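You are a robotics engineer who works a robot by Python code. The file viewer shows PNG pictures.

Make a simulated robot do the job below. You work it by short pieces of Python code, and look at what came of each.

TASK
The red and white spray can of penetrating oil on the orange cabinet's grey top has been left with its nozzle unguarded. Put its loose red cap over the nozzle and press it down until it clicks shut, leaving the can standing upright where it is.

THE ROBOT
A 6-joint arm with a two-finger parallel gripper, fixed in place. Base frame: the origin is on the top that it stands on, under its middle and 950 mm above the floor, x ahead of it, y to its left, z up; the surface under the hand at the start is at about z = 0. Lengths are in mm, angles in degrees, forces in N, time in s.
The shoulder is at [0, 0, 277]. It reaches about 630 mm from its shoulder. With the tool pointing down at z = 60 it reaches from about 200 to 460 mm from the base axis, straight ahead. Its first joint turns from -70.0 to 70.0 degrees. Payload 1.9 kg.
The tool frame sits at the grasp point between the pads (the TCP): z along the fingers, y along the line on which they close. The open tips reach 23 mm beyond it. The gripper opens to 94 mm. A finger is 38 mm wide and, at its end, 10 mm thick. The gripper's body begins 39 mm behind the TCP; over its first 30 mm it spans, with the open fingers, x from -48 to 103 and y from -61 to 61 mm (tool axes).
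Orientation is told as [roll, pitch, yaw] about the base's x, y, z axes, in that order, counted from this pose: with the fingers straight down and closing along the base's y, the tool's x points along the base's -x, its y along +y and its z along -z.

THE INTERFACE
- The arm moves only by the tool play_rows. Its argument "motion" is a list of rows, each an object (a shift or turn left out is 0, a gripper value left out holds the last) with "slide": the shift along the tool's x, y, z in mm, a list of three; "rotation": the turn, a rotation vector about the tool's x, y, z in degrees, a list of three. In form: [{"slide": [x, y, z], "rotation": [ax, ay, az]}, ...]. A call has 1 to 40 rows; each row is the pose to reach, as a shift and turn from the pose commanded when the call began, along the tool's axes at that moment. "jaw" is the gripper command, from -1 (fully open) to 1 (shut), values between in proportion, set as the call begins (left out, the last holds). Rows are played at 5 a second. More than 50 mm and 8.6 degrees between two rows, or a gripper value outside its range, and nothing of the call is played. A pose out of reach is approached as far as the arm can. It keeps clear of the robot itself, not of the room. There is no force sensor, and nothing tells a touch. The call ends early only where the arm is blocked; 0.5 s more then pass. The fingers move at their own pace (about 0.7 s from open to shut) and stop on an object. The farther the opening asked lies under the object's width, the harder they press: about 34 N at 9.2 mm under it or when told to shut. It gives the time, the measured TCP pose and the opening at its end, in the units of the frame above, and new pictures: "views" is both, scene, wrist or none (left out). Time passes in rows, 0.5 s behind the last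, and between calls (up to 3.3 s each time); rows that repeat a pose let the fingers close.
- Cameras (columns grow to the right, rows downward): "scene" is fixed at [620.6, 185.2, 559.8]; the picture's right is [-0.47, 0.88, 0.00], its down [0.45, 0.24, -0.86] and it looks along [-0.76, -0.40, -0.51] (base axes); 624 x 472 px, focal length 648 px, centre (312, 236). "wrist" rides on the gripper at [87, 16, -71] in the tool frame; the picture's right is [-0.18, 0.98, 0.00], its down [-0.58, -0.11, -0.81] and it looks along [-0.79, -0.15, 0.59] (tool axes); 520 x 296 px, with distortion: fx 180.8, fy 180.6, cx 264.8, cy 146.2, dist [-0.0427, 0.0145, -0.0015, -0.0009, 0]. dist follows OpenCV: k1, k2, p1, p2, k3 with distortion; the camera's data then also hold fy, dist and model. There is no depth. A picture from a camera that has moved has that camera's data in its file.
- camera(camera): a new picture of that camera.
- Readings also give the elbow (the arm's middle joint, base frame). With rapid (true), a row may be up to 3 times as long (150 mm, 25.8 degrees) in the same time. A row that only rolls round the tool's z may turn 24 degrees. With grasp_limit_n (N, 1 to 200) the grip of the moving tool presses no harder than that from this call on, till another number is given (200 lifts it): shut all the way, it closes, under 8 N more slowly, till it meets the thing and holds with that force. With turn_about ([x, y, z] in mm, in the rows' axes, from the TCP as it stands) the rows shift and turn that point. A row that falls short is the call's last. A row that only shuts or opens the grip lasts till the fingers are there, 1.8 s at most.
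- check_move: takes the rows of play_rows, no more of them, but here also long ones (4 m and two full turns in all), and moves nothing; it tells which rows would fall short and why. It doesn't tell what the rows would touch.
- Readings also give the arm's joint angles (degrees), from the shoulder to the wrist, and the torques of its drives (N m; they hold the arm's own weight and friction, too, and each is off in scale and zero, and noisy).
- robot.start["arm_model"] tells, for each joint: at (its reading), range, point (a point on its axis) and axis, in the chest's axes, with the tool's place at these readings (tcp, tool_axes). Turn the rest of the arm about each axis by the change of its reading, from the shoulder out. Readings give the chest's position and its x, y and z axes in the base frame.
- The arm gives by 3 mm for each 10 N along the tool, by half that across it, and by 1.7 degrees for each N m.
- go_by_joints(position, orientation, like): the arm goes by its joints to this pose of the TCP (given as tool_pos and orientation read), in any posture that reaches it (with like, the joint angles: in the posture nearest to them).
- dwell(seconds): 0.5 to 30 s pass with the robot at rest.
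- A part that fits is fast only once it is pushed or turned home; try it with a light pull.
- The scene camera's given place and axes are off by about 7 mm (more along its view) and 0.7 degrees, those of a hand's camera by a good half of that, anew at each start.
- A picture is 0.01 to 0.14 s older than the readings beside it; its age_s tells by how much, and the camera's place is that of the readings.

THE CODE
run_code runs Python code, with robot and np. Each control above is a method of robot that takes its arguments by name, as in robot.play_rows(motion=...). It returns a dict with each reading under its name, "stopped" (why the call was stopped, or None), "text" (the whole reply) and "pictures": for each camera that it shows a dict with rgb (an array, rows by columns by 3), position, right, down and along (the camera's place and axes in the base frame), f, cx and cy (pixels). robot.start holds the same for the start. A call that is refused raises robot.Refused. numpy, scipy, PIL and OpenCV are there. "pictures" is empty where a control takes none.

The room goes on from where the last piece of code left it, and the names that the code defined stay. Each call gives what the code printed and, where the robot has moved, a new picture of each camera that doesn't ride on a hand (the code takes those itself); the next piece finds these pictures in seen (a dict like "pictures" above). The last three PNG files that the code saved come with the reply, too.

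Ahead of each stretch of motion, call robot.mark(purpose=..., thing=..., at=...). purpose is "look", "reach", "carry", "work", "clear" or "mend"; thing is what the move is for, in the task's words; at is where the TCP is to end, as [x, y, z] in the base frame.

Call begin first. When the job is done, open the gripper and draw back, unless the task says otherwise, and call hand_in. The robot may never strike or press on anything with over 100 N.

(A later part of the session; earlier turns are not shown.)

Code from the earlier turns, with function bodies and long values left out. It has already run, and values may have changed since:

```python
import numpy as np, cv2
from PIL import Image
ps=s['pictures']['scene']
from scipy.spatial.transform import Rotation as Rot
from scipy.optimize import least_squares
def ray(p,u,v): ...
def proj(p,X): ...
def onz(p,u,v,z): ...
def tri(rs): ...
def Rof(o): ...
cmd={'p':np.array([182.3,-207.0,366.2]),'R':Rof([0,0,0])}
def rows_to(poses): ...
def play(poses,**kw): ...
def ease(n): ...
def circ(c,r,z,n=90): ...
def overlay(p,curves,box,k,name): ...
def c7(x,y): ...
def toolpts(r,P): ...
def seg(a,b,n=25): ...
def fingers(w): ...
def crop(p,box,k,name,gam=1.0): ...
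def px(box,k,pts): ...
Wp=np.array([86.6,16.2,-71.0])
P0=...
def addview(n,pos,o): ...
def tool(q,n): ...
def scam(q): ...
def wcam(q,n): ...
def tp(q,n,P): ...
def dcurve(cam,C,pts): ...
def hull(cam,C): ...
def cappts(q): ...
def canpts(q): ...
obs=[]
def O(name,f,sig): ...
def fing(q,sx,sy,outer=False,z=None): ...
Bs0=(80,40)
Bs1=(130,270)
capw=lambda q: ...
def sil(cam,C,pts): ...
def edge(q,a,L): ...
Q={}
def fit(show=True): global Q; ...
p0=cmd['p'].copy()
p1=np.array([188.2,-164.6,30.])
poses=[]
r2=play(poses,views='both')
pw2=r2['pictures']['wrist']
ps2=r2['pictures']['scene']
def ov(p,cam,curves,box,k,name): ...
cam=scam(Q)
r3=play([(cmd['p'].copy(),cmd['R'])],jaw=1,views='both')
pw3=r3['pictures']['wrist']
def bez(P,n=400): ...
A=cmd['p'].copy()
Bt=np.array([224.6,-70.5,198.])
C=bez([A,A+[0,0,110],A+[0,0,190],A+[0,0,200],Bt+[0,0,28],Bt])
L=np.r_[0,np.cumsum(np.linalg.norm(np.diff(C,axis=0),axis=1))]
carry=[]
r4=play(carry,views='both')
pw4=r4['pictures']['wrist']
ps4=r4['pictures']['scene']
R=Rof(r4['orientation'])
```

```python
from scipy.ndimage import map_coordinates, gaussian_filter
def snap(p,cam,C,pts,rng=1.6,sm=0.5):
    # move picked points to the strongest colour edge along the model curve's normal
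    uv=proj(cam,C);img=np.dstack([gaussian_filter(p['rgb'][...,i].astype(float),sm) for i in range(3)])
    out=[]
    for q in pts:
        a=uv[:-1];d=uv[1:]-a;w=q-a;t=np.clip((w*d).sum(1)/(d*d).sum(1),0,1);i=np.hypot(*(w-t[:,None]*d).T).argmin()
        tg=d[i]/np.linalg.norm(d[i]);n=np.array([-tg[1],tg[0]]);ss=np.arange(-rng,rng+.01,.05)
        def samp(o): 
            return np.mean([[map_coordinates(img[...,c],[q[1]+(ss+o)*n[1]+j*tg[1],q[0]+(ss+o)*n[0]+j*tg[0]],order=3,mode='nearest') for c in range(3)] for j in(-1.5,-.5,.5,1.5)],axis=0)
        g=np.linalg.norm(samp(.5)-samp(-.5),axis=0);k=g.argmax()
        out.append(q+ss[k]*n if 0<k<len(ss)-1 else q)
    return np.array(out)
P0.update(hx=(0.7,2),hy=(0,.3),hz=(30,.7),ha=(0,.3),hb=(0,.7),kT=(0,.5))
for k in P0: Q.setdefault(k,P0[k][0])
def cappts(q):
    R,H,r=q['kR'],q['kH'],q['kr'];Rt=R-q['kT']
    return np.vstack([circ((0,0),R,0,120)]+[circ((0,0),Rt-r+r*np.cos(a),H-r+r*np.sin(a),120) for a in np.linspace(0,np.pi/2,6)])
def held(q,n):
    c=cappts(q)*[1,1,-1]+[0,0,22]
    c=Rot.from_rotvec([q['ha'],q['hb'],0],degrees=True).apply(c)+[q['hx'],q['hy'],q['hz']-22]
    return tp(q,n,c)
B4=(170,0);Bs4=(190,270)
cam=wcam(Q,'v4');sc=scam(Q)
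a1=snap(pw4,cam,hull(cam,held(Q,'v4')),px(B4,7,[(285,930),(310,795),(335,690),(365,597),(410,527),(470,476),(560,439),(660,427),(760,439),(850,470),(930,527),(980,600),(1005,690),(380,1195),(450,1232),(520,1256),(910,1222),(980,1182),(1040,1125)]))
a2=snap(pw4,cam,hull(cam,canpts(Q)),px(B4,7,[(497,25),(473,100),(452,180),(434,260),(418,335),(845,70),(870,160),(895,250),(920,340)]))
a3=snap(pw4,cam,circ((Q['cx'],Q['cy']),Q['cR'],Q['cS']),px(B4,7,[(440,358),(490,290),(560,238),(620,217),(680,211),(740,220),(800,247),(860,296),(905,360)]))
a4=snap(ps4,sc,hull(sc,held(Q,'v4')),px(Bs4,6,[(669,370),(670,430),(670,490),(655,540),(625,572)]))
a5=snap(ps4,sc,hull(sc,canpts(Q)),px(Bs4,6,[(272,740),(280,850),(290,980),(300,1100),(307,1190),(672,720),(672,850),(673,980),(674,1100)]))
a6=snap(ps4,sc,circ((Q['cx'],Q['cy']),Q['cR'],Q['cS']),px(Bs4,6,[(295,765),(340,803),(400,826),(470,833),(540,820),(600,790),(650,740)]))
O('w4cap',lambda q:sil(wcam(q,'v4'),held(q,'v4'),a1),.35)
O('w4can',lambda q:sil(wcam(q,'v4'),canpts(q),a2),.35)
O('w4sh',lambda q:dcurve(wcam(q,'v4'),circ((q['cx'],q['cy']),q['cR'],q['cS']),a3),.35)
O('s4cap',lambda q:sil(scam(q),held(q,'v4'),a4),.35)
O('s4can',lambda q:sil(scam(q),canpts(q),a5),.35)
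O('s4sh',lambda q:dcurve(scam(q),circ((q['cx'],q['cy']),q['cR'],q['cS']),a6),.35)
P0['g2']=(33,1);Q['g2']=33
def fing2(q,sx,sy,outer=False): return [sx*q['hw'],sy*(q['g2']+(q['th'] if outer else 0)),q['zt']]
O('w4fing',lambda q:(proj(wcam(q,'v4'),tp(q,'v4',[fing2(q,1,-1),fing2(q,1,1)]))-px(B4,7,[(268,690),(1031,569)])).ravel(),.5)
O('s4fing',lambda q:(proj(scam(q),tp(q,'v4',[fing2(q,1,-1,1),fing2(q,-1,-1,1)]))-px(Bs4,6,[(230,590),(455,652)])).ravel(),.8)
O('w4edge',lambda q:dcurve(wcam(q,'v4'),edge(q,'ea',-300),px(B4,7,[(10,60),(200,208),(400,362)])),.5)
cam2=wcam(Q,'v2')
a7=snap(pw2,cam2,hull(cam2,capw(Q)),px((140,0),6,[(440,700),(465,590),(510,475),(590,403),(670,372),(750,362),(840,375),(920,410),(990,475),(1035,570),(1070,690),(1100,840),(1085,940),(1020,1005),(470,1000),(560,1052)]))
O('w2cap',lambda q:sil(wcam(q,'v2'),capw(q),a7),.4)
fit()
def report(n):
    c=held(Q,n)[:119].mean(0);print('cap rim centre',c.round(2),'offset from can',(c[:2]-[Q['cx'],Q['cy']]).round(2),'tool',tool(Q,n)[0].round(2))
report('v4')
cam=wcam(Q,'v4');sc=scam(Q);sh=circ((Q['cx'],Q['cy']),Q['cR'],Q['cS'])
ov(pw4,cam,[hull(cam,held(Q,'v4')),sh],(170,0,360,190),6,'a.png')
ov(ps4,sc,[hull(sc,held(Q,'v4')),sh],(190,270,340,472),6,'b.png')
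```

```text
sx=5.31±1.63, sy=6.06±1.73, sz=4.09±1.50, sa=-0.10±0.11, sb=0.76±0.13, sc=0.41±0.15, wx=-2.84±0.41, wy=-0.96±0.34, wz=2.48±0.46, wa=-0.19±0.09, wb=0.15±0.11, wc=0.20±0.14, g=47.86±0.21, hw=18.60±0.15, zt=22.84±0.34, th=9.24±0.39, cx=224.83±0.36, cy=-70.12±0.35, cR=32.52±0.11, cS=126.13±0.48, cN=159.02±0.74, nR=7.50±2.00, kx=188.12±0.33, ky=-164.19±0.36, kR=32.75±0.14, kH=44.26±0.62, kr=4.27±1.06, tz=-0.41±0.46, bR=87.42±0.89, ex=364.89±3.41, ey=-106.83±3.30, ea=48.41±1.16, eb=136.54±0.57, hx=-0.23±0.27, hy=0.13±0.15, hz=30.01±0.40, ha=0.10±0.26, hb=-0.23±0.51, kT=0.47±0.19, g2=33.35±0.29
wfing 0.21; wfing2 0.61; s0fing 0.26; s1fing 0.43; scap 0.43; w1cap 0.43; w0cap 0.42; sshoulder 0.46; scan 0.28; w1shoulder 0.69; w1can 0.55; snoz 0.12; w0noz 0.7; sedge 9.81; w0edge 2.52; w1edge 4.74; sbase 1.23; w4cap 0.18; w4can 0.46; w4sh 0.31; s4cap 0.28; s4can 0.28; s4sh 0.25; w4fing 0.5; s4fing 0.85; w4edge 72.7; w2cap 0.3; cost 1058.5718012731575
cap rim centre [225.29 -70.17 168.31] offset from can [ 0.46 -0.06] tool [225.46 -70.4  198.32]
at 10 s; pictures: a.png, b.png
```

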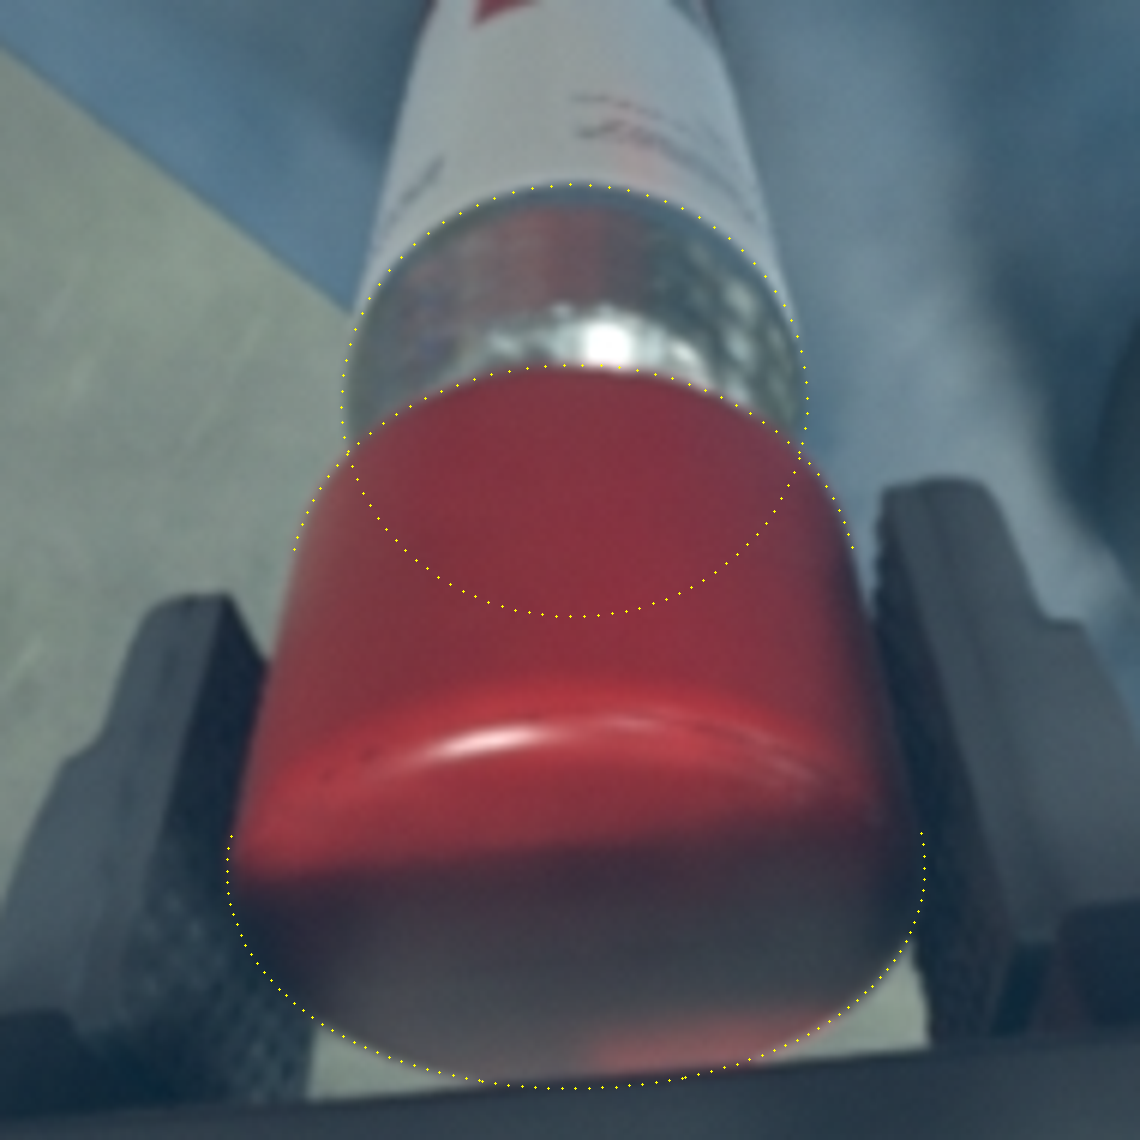

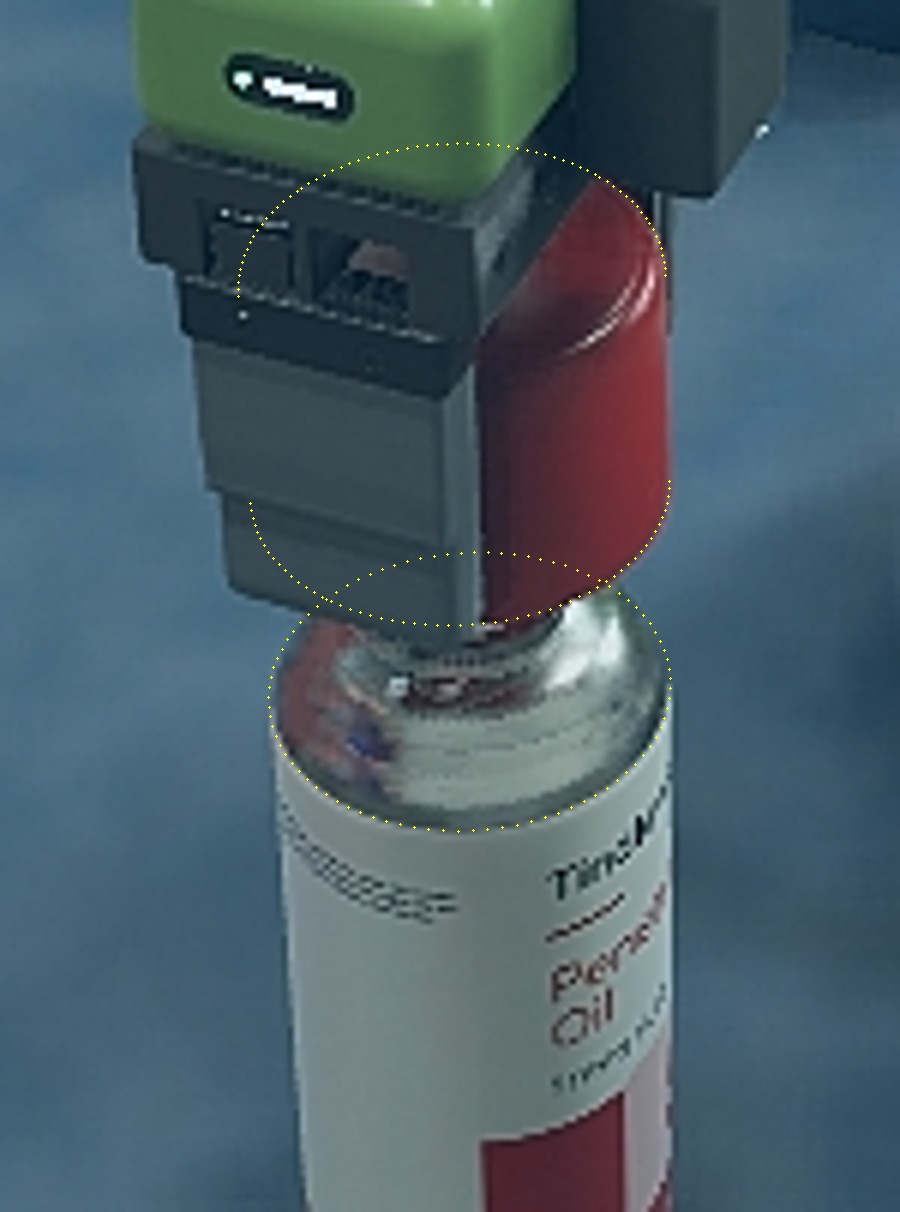

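```python
obs[:]=[o for o in obs if o[0]!='w4edge']
O('w4edge',lambda q:dcurve(wcam(q,'v4'),edge(q,'eb',300),px(B4,7,[(10,60),(200,208),(400,362)])),.5)
Q.update(ex=371.7,ey=-121.8,ea=44.8,eb=135.1)
fit();report('v4')
```

```text
sx=6.96±1.61, sy=4.84±1.61, sz=3.95±1.48, sa=-0.11±0.10, sb=0.80±0.13, sc=0.20±0.14, wx=-2.15±0.40, wy=-1.04±0.31, wz=3.00±0.45, wa=-0.05±0.08, wb=-0.20±0.11, wc=0.06±0.13, g=47.91±0.20, hw=18.68±0.15, zt=22.88±0.34, th=9.17±0.37, cx=225.06±0.34, cy=-69.96±0.33, cR=32.38±0.10, cS=126.03±0.47, cN=158.98±0.73, nR=7.50±2.00, kx=188.48±0.32, ky=-164.27±0.33, kR=32.68±0.14, kH=44.42±0.61, kr=4.44±1.06, tz=-0.21±0.46, bR=87.97±0.85, ex=373.18±0.78, ey=-120.42±0.74, ea=44.82±0.17, eb=135.09±0.34, hx=-0.05±0.25, hy=0.07±0.14, hz=30.03±0.39, ha=0.16±0.27, hb=-0.26±0.50, kT=0.34±0.19, g2=33.35±0.26
wfing 0.22; wfing2 0.45; s0fing 0.33; s1fing 0.25; scap 0.35; w1cap 0.36; w0cap 0.28; sshoulder 0.45; scan 0.16; w1shoulder 0.65; w1can 0.61; snoz 0.09; w0noz 0.37; sedge 0.39; w0edge 0.41; w1edge 0.3; sbase 1.06; w4cap 0.18; w4can 0.32; w4sh 0.3; s4cap 0.21; s4can 0.22; s4sh 0.23; w4fing 0.34; s4fing 0.47; w2cap 0.3; w4edge 0.35; cost 59.88675474739058
cap rim centre [225.42 -70.16 167.86] offset from can [ 0.36 -0.21] tool [225.54 -70.35 197.9 ]
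at 10 s; pictures: none, as the robot has not moved
```

```python
robot.mark(purpose='carry',thing='red cap',at=[224.4,-70.3,163])
p0=cmd['p'].copy();p1=np.array([224.3,-70.3,163.])
r5=play([(p0+(p1-p0)*e,cmd['R']) for e in ease(6)],views='both')
pw5=r5['pictures']['wrist'];ps5=r5['pictures']['scene']
def regview(n,r):
    R=Rof(r['orientation']);addview(n,(np.array(r['tool_pos'])+r['pictures']['wrist']['position']-R@Wp)/2,r['orientation'])
    for k in P0: Q.setdefault(k,P0[k][0])
def show(n,r):
    cam=wcam(Q,n);sc=scam(Q);sh=circ((Q['cx'],Q['cy']),Q['cR'],Q['cS'])
    ov(r['pictures']['wrist'],cam,[hull(cam,held(Q,n)),sh],(170,0,360,190),6,'a.png')
    ov(r['pictures']['scene'],sc,[hull(sc,held(Q,n)),sh],(210,310,330,450),8,'b.png')
regview('v5',r5);report('v5');show('v5',r5)
```

```text
time_s: 11.6
tool_pos: [223.8, -69.9, 163.4]
orientation: [0.1, -0.1, 96.9]
gripper_width: 65.1
joint angles: [17.4, 24.0, 0.0, 130.8, -7.7, 29.4, -121.6]
joint torques: [-0.51, -4.07, -0.18, -1.99, 0.05, -0.05, 0.04]
elbow: [120.9, -37.8, 503.9]
joints allow a turn about the tool's z of: [290.0, -50.0]
chest position: [0.1, -0.4, 277.7]
chest axes: [[1.0, 0.0, 0.0], [0.0, 1.0, 0.0], [0.0, 0.0, 1.0]]
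stopped None cmd [224.3 -70.3 163. ]
cap rim centre [224.38 -69.84 133.13] offset from can [-0.68  0.12] tool [224.47 -70.04 163.16]
at 12 s; pictures: scene, a.png, b.png
```

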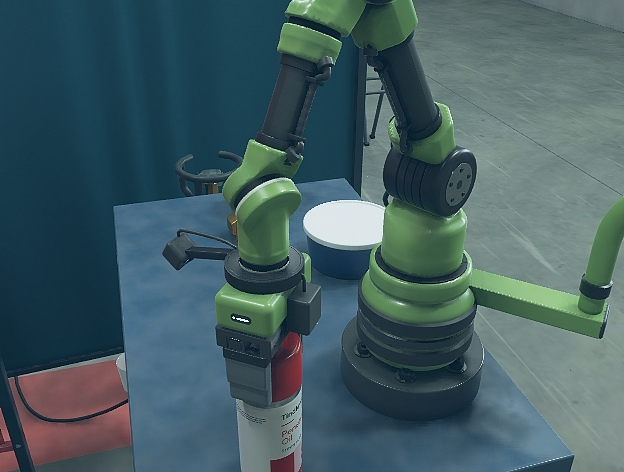

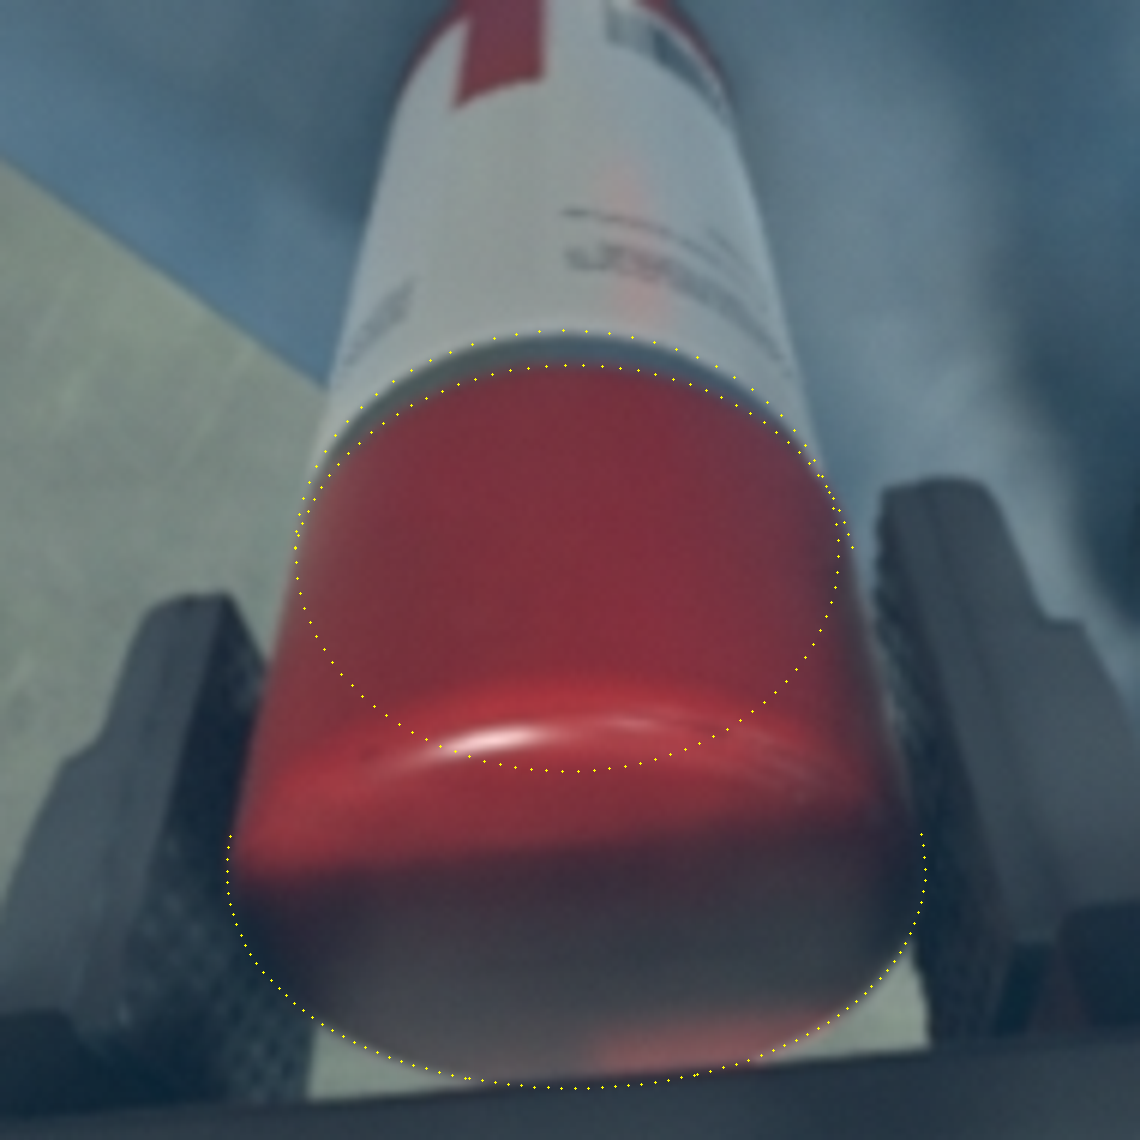

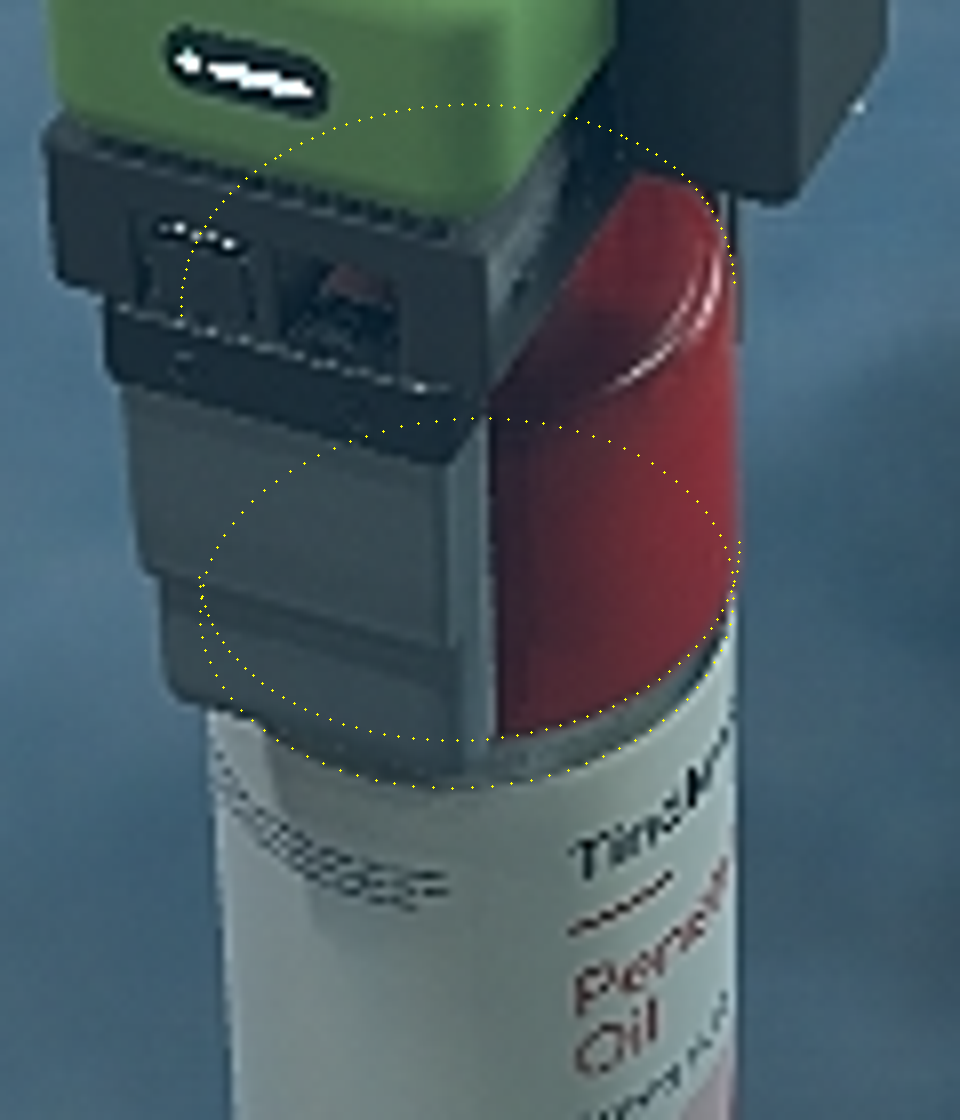

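```python
robot.mark(purpose='work',thing='red cap',at=[224.6,-70.3,156])
p0=cmd['p'].copy();p1=np.array([224.6,-70.3,146.])
r6=play([(p0+(p1-p0)*e,cmd['R']) for e in ease(7)],views='both')
def force(r,r0):
    dt=np.array(r['joint torques'])-r0['joint torques'];p=np.array(r['tool_pos']);e=np.array(r['elbow'])
    rad=np.hypot(*p[:2]);return 'dtau',dt.round(2),'Fz from j2',round(dt[1]/rad*1000,1),'from elbow',round(dt[3]/(rad-np.hypot(*e[:2]))*1000,1)
print(force(r6,r5))
regview('v6',r6);report('v6');show('v6',r6)
```

```text
time_s: 13.1
tool_pos: [224.2, -70.9, 157.1]
orientation: [0.0, 0.3, 97.2]
gripper_width: 65.1
joint angles: [17.2, 25.5, 0.0, 131.1, -7.3, 27.0, -120.9]
joint torques: [-0.03, 2.21, -0.13, 0.88, 0.24, -0.51, 0.15]
elbow: [127.2, -39.1, 499.8]
joints allow a turn about the tool's z of: [290.0, -50.0]
chest position: [0.1, -0.4, 277.7]
chest axes: [[1.0, 0.0, 0.0002], [0.0, 1.0, -0.0001], [-0.0002, 0.0001, 1.0]]
stopped None cmd [224.6 -70.3 146. ]
('dtau', array([ 0.48,  6.28,  0.05,  2.87,  0.19, -0.46,  0.11]), 'Fz from j2', np.float64(26.7), 'from elbow', np.float64(28.1))
cap rim centre [225.22 -70.27 125.74] offset from can [ 0.16 -0.31] tool [225.23 -70.26 155.77]
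at 13 s; pictures: scene, a.png, b.png
```

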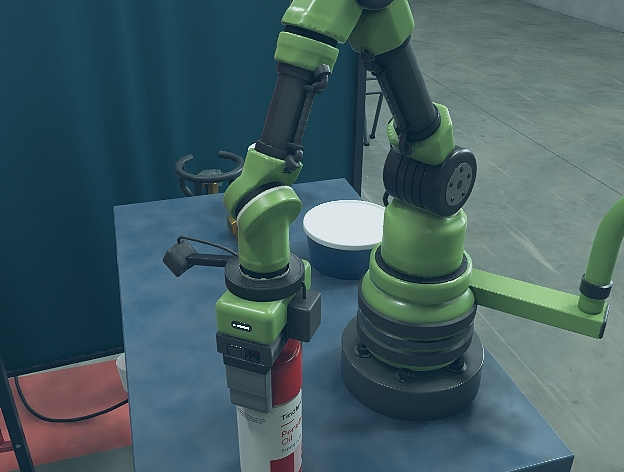

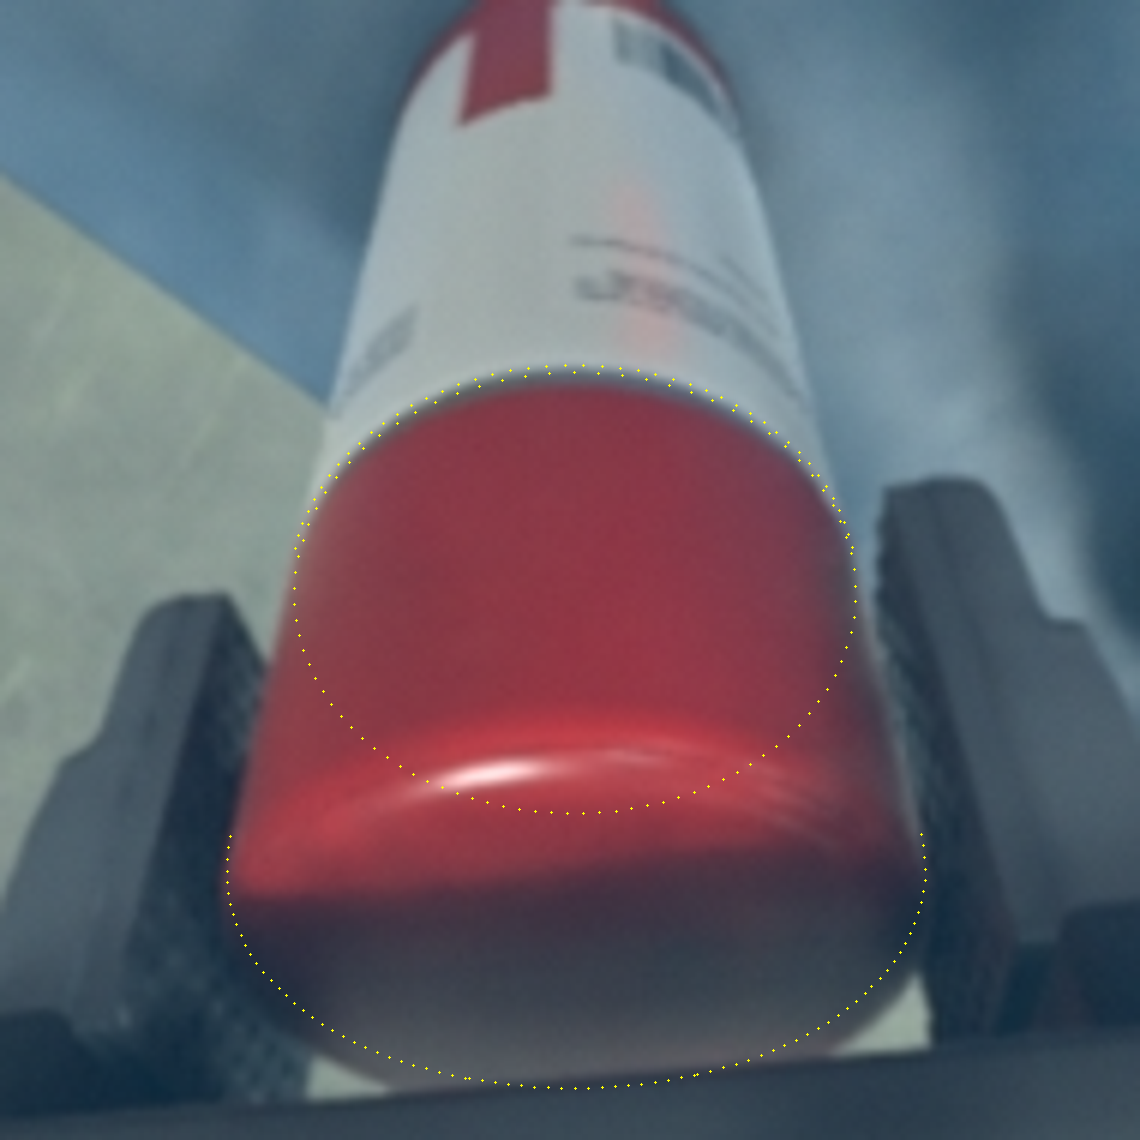

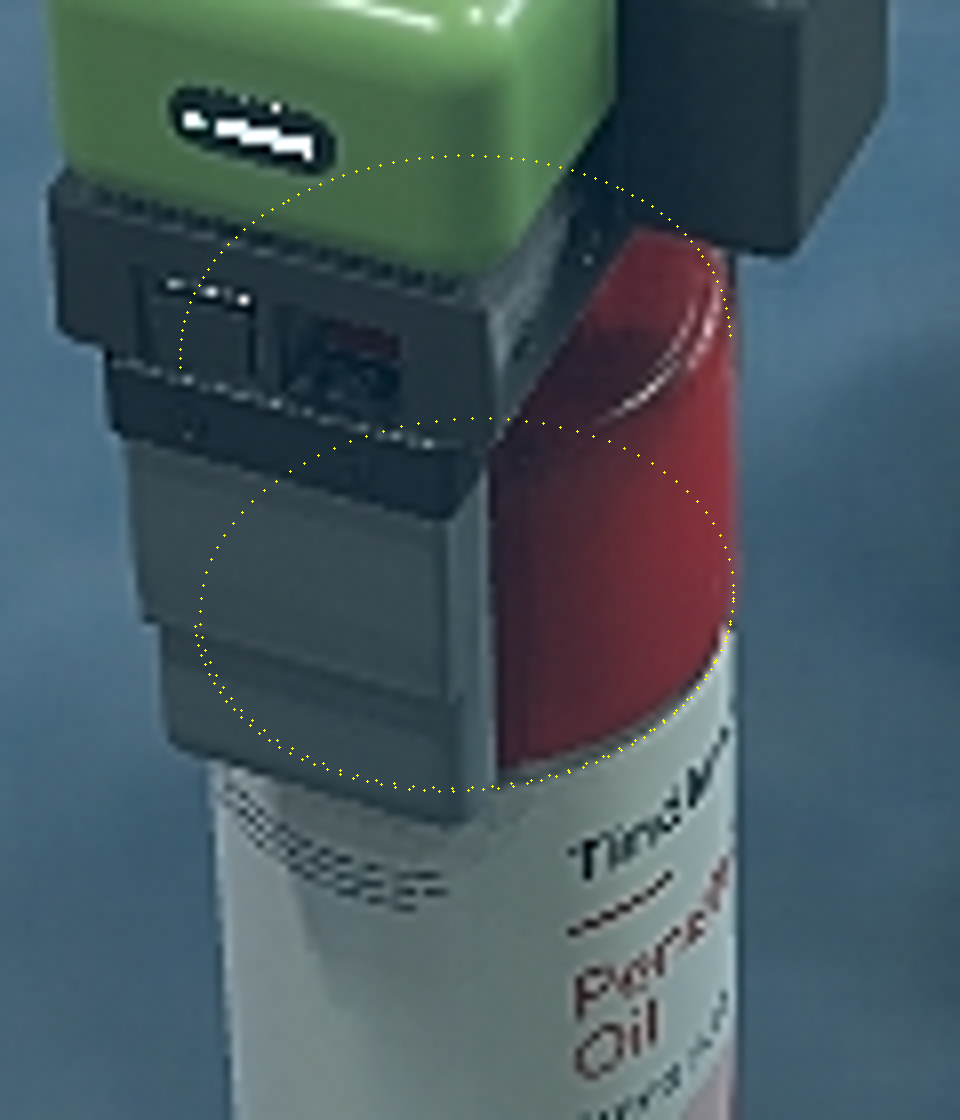

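```python
pw6=r6['pictures']['wrist'];ps6=r6['pictures']['scene']
sc=scam(Q)
def rimz(p,pts,cam):
    C=circ((Q['cx'],Q['cy']),Q['kR'],128)
    a=snap(p,cam,C,pts,rng=1.2)
    f=least_squares(lambda x:dcurve(cam,circ((Q['cx'],Q['cy']),Q['kR'],x[0]),a),[128]);return f.x[0].round(2),f.fun.round(2)
print('rim z scene',rimz(ps6,px((210,310),8,[(520,763),(570,751),(620,728),(670,694),(705,660)]),sc))
print('rim z wrist',rimz(pw6,px((170,0),6,[(400,432),(480,395),(570,382),(660,392),(740,425)]),wcam(Q,'v6')))
def toolray(cam,n,uv):
    o,d=ray(cam,*uv);p,R=tool(Q,n);return R.T@(o-p),R.T@d
# rail corners: (-x,+y) bottom corner in v0; (-x,-y) bottom corner in v1, v4
print('rail corner',tri([toolray(sc,'v1',px(Bs1,8,[(395,342)])[0]),toolray(sc,'v4',px(Bs4,6,[(476,343)])[0]),toolray(sc,'v2',px((130,290),6,[(390,713)])[0])]))
o,d=toolray(sc,'v0',px(Bs0,8,[(790,351)])[0]);print('rail corner +y',[(o+d*(x-o[0])/d[0]).round(1) for x in(-17,-19,-21)])
o,d=toolray(sc,'v0',px(Bs0,8,[(410,291)])[0]);print('box corner',[(o+d*(x-o[0])/d[0]).round(1) for x in(-47,)])
o,d=toolray(sc,'v1',px(Bs1,8,[(722,254)])[0]);print('box corner',[(o+d*(x-o[0])/d[0]).round(1) for x in(-47,)])
rc=robot.camera(camera='wrist');crop(rc['pictures']['wrist'],(205,45,325,105),12,'a.png',0.8)
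crop(ps6,(235,375,310,425),16,'b.png',0.7)
crop(ps,(230,345,310,425),14,'c.png',0.8)
```

```text
rim z scene (np.float64(129.06), array([-0.05,  0.11,  0.01,  0.47, -0.71]))
rim z wrist (np.float64(128.37), array([ 0.26, -0.15, -0.17, -0.13,  0.29]))
rail corner (array([-26.50374776, -47.1697675 , -39.35941686]), [np.float64(0.4221982502057742), np.float64(0.16207073346147965), np.float64(0.5581649417857325)])
rail corner +y [array([-17. ,  40.2, -36.5]), array([-19. ,  41.8, -37.2]), array([-21. ,  43.5, -38. ])]
box corner [array([-47.,  16., -47.])]
box corner [array([-47. , -14.5, -46.5])]
at 13 s; pictures: a.png, b.png, c.png
```

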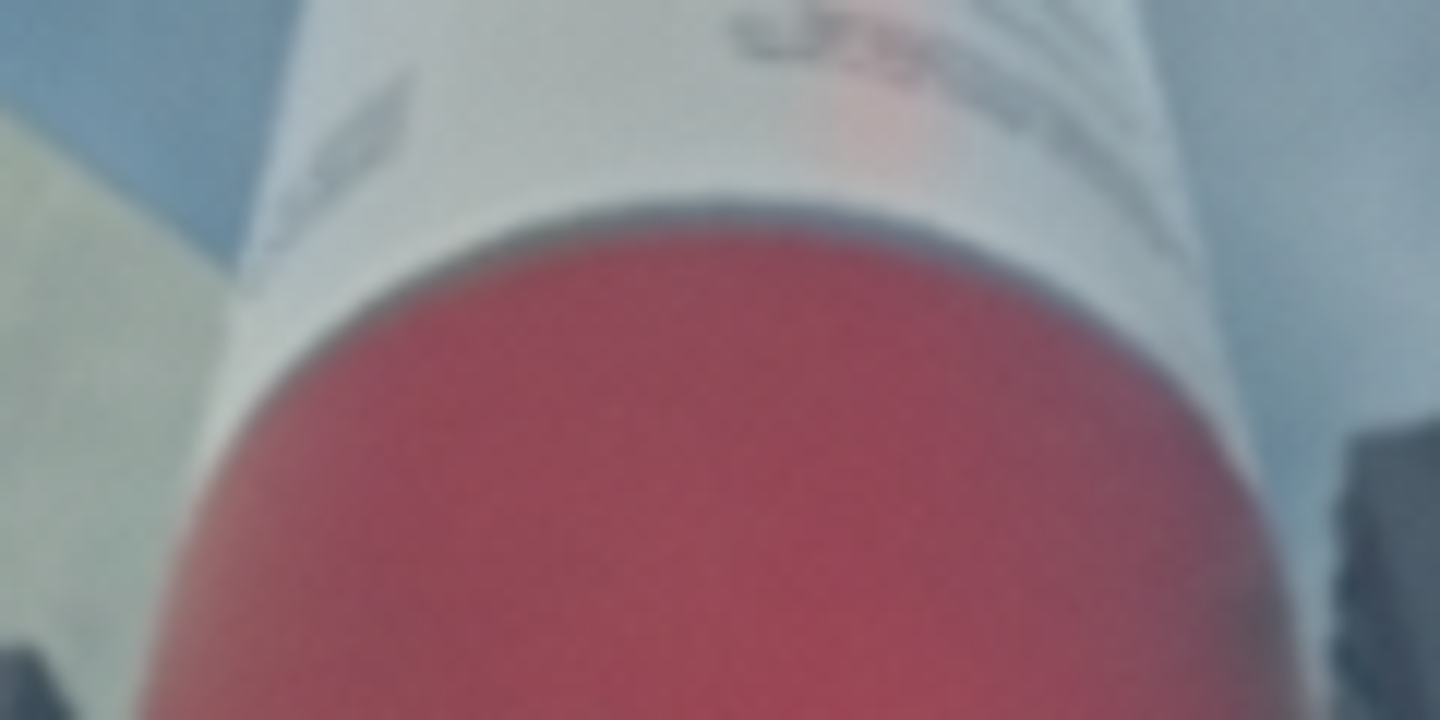

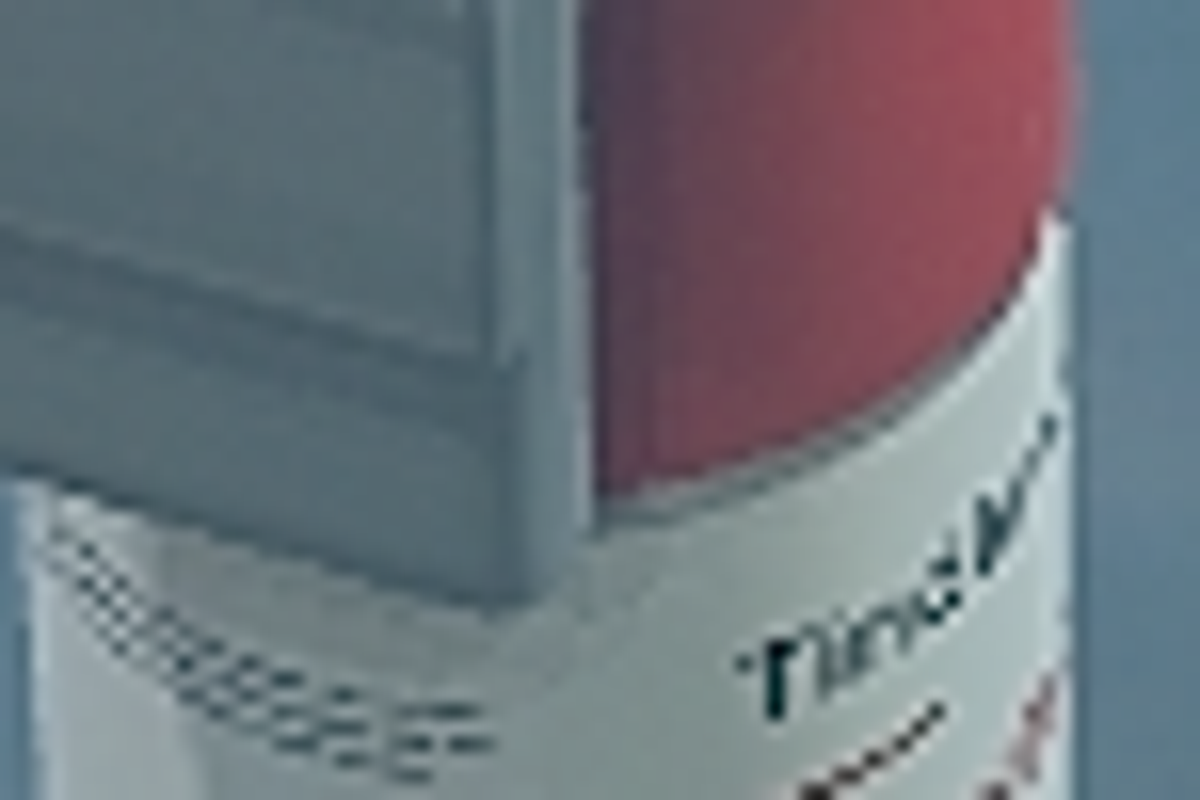

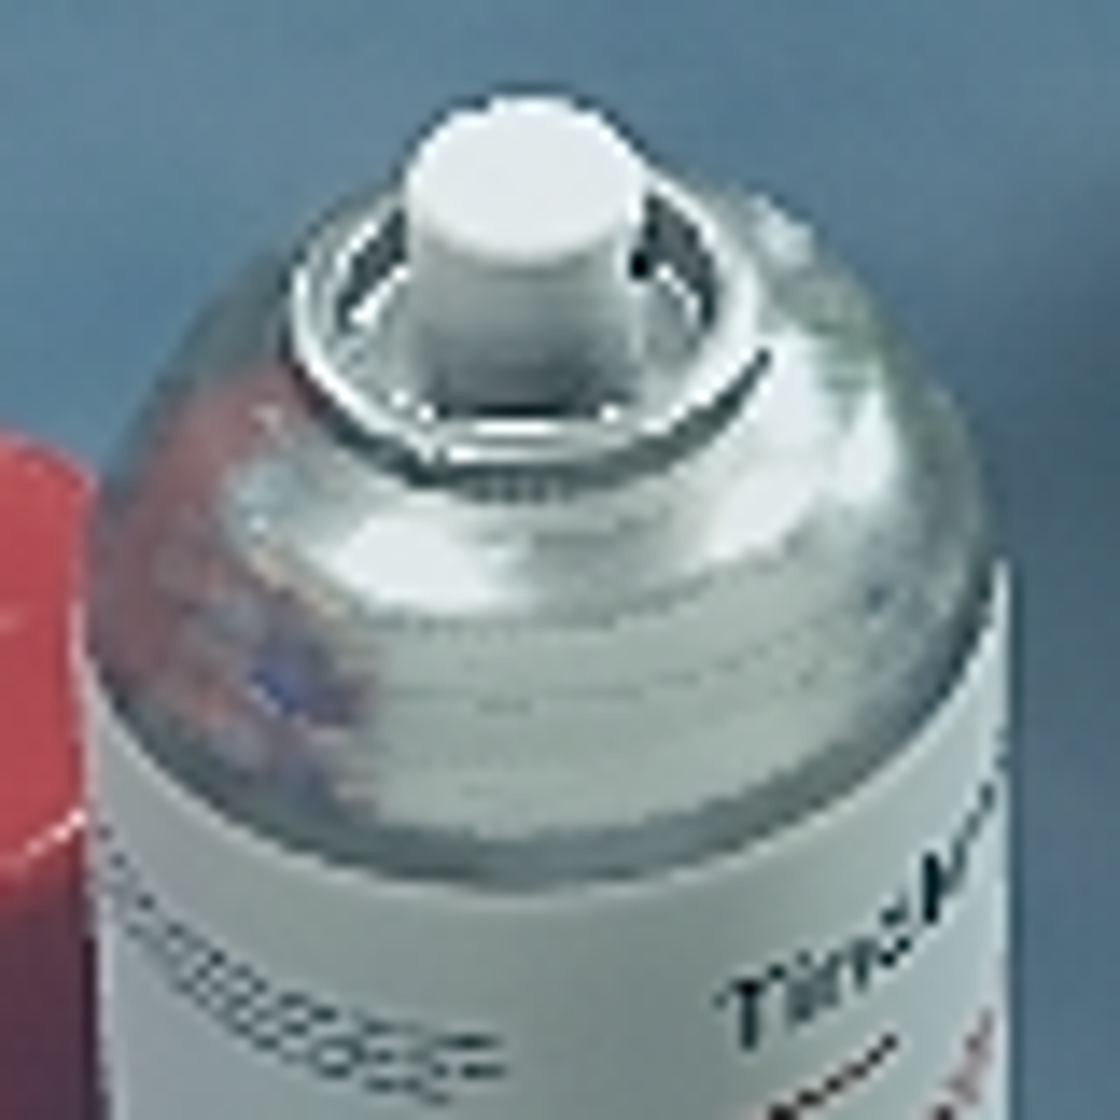

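```python
robot.mark(purpose='work',thing='red cap',at=[224.8,-70.2,131.5])
zs=[145,142.5,139,135.5,132.5,129.5,126.5,124,121.5,120,119]
poses=[(np.array([224.7,-70.2,z]),cmd['R']) for z in zs]
print(robot.check_move(motion=rows_to(poses))['text'])
r7=play(poses,jaw=-1,views='both')
print(force(r7,r5))
regview('v7',r7);print(tool(Q,'v7')[0])
pw7=r7['pictures']['wrist'];ps7=r7['pictures']['scene']
crop(pw7,(140,0,400,200),5,'a.png',0.8)
crop(ps7,(210,320,330,460),8,'b.png',0.7)
```

```text
every row is in reach
time_s: 15.6
tool_pos: [225.7, -69.9, 135.9]
orientation: [-0.3, 0.1, 97.2]
gripper_width: 94.1
joint angles: [17.3, 29.9, 0.0, 132.2, -5.1, 20.4, -119.8]
joint torques: [-0.22, -3.5, 0.05, -0.88, 0.01, -0.03, 0.02]
elbow: [143.7, -45.3, 487.0]
joints allow a turn about the tool's z of: [290.0, -50.0]
chest position: [0.1, -0.4, 277.7]
chest axes: [[1.0, 0.0, 0.0], [0.0, 1.0, 0.0], [0.0, 0.0, 1.0]]
stopped in row 11: the arm was blocked; the commanded pose is now the measured one
stopped stopped in row 11: the arm was blocked; the commanded pose is now the measured one cmd [224.7 -70.2 119. ]
('dtau', array([ 0.29,  0.57,  0.23,  1.11, -0.04,  0.02, -0.02]), 'Fz from j2', np.float64(2.4), 'from elbow', np.float64(13.0))
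[225.65126536 -70.06441337 136.26737922]
at 16 s; pictures: scene, a.png, b.png
```

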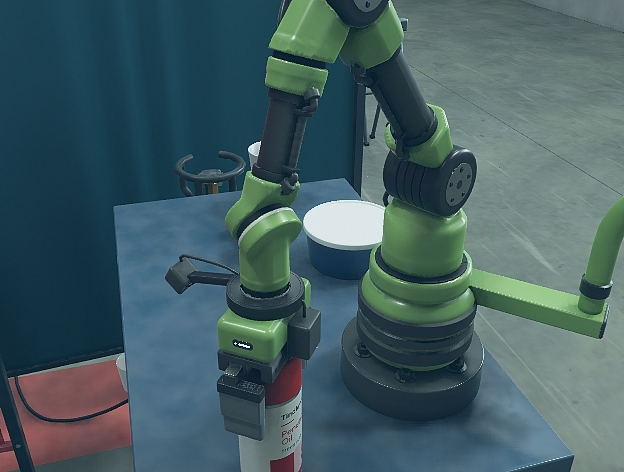

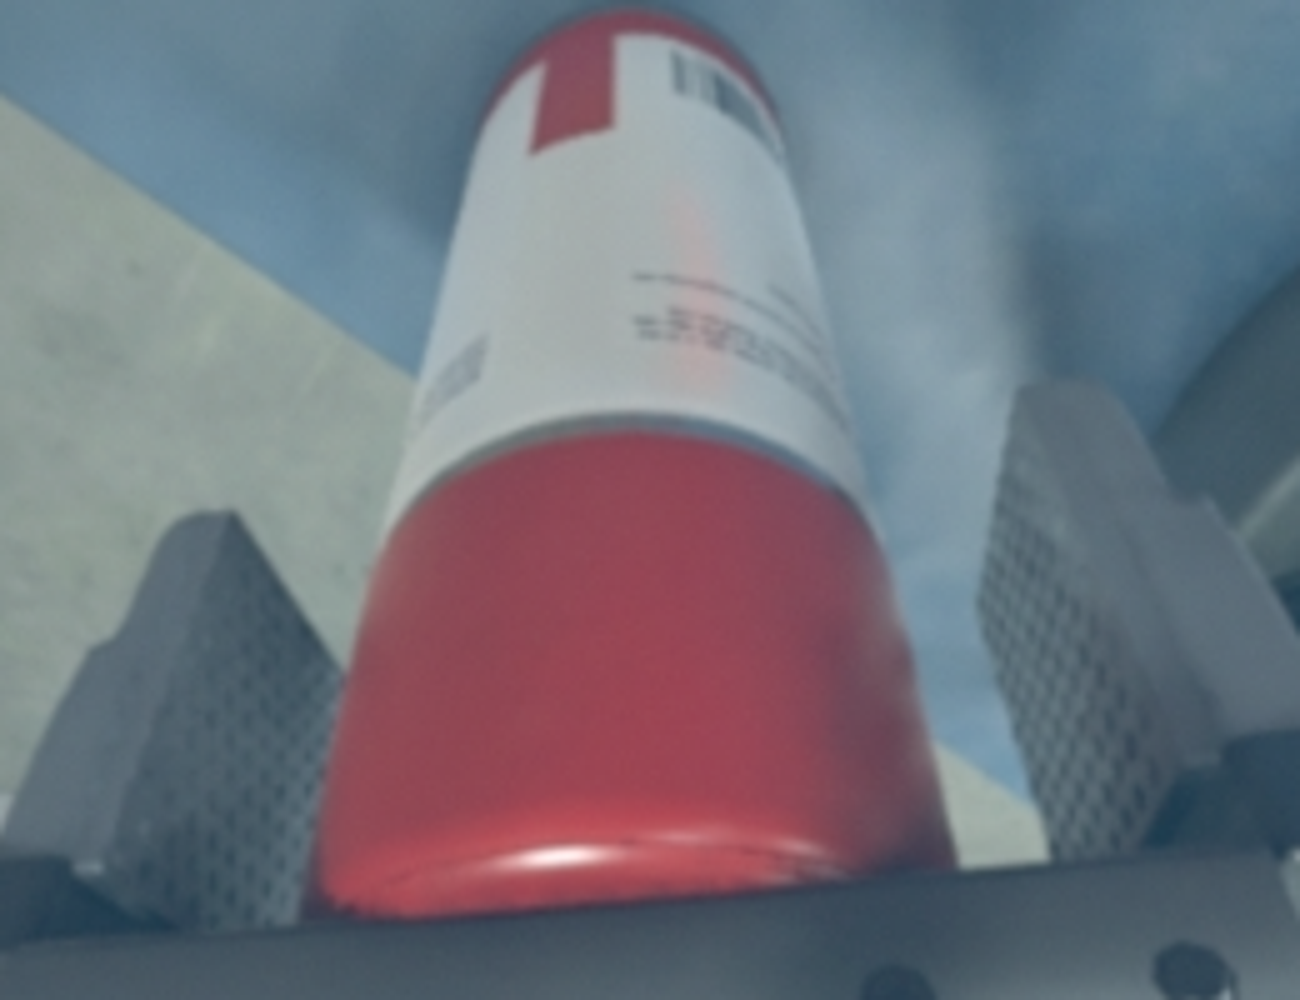

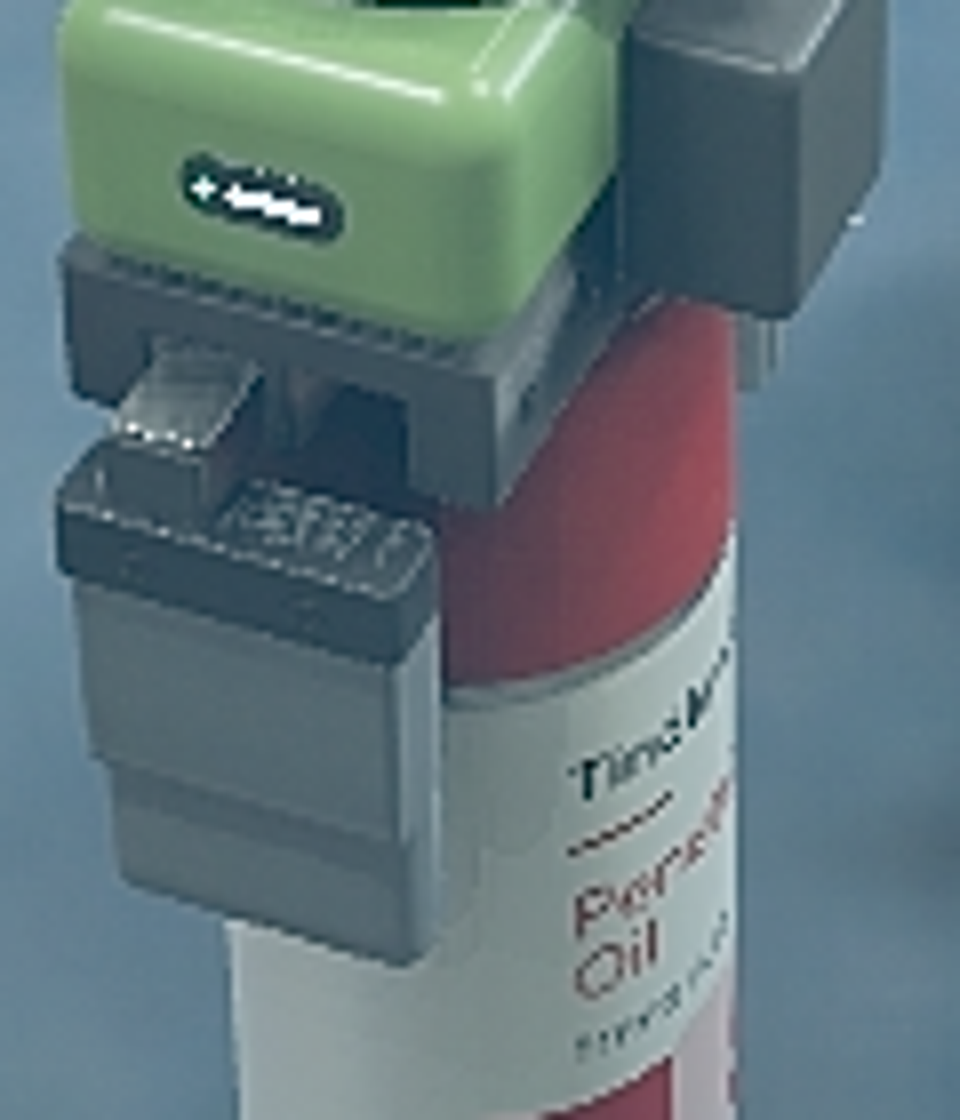

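```python
cmd['p']=tool(Q,'v7')[0].copy();cmd['p']=np.array([225.6,-70.0,136.0]);cmd['R']=Rof(r7['orientation'])
sc=scam(Q)
def profile(p,cam,angs,zs,R=32.5):
    out=[]
    for z in zs:
        X=np.c_[Q['cx']+R*np.cos(np.radians(angs)),Q['cy']+R*np.sin(np.radians(angs)),np.full(len(angs),z)]
        uv=proj(cam,X);out.append([map_coordinates(p['rgb'][...,c].astype(float),[uv[:,1],uv[:,0]],order=1).mean() for c in range(3)])
    return np.array(out)
zs=np.arange(120,138,.1)
def edges(p,cam,angs):
    pr=profile(p,cam,angs,zs);red=pr[:,0]-pr[:,1];mid=(red[:20].mean()+red[-20:].mean())/2
    zr=zs[np.argmax(red>mid)];g=np.gradient(gaussian_filter(pr.sum(1),4));return round(zr,2),round(zs[:75][g[:75].argmin()],2)
for n,p in (('5',ps5),('6',ps6),('7',ps7)): print('scene',n,edges(p,sc,np.arange(45,70,1.)))
for n,p in (('v5',pw5),('v6',pw6),('v7',pw7)): print('wrist',n,edges(p,wcam(Q,n),np.arange(-110,-75,1.)))
for r in (r5,r6,r7): print(r['joint angles'],r['tool_pos'])
d=np.abs(ps7['rgb'].astype(int)-ps['rgb'].astype(int)).sum(2)
both=np.hstack([p['rgb'][385:472,230:312] for p in (ps,ps6,ps7)])
Image.fromarray(both).resize((both.shape[1]*6,both.shape[0]*6),Image.BICUBIC).save('a.png')
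```

```text
scene 5 (np.float64(133.2), np.float64(126.1))
scene 6 (np.float64(128.9), np.float64(125.9))
scene 7 (np.float64(129.6), np.float64(126.0))
wrist v5 (np.float64(133.1), np.float64(127.0))
wrist v6 (np.float64(128.9), np.float64(125.6))
wrist v7 (np.float64(129.9), np.float64(126.3))
[17.4, 24.0, 0.0, 130.8, -7.7, 29.4, -121.6] [223.8, -69.9, 163.4]
[17.2, 25.5, 0.0, 131.1, -7.3, 27.0, -120.9] [224.2, -70.9, 157.1]
[17.3, 29.9, 0.0, 132.2, -5.1, 20.4, -119.8] [225.7, -69.9, 135.9]
at 16 s; pictures: a.png
```

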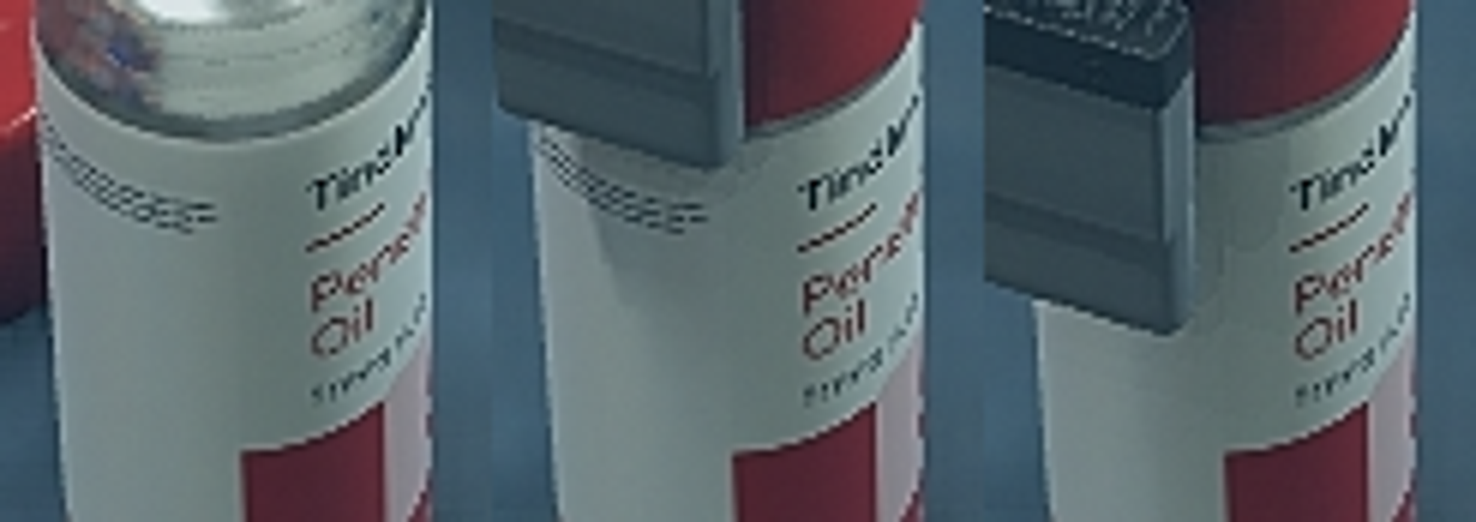

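```python
robot.mark(purpose='work',thing='red cap',at=[225.5,-70.0,131.5])
p0=cmd['p'].copy()
poses=[(p0+[0,0,-d],cmd['R']) for d in (7,15,21,21)]
r8=play(poses,views='both')
print(force(r8,r5))
regview('v8',r8);print(tool(Q,'v8')[0])
pw8=r8['pictures']['wrist'];ps8=r8['pictures']['scene']
print('scene',edges(ps8,sc,np.arange(45,70,1.)),'wrist',edges(pw8,wcam(Q,'v8'),np.arange(-110,-75,1.)))
crop(pw8,(140,0,400,200),5,'a.png',0.8)
crop(ps8,(210,320,330,460),8,'b.png',0.7)
```

```text
time_s: 16.7
tool_pos: [225.8, -69.8, 135.9]
orientation: [-0.6, 0.2, 97.2]
gripper_width: 94.1
joint angles: [17.4, 29.9, 0.0, 132.3, -4.5, 20.0, -120.2]
joint torques: [-0.5, -3.07, -0.01, -1.12, 0.03, -0.12, 0.1]
elbow: [143.7, -45.3, 487.0]
joints allow a turn about the tool's z of: [290.0, -50.0]
chest position: [0.1, -0.4, 277.7]
chest axes: [[1.0, 0.0, 0.0], [0.0, 1.0, 0.0], [0.0, 0.0, 1.0]]
stopped in row 4: the arm was blocked; the commanded pose is now the measured one
stopped stopped in row 4: the arm was blocked; the commanded pose is now the measured one cmd [225.6 -70.  115. ]
('dtau', array([ 0.01,  1.  ,  0.17,  0.87, -0.02, -0.07,  0.06]), 'Fz from j2', np.float64(4.2), 'from elbow', np.float64(10.2))
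[225.59310259 -69.40259971 135.98583848]
scene (np.float64(129.6), np.float64(125.9)) wrist (np.float64(130.6), np.float64(126.9))
at 17 s; pictures: scene, a.png, b.png
```

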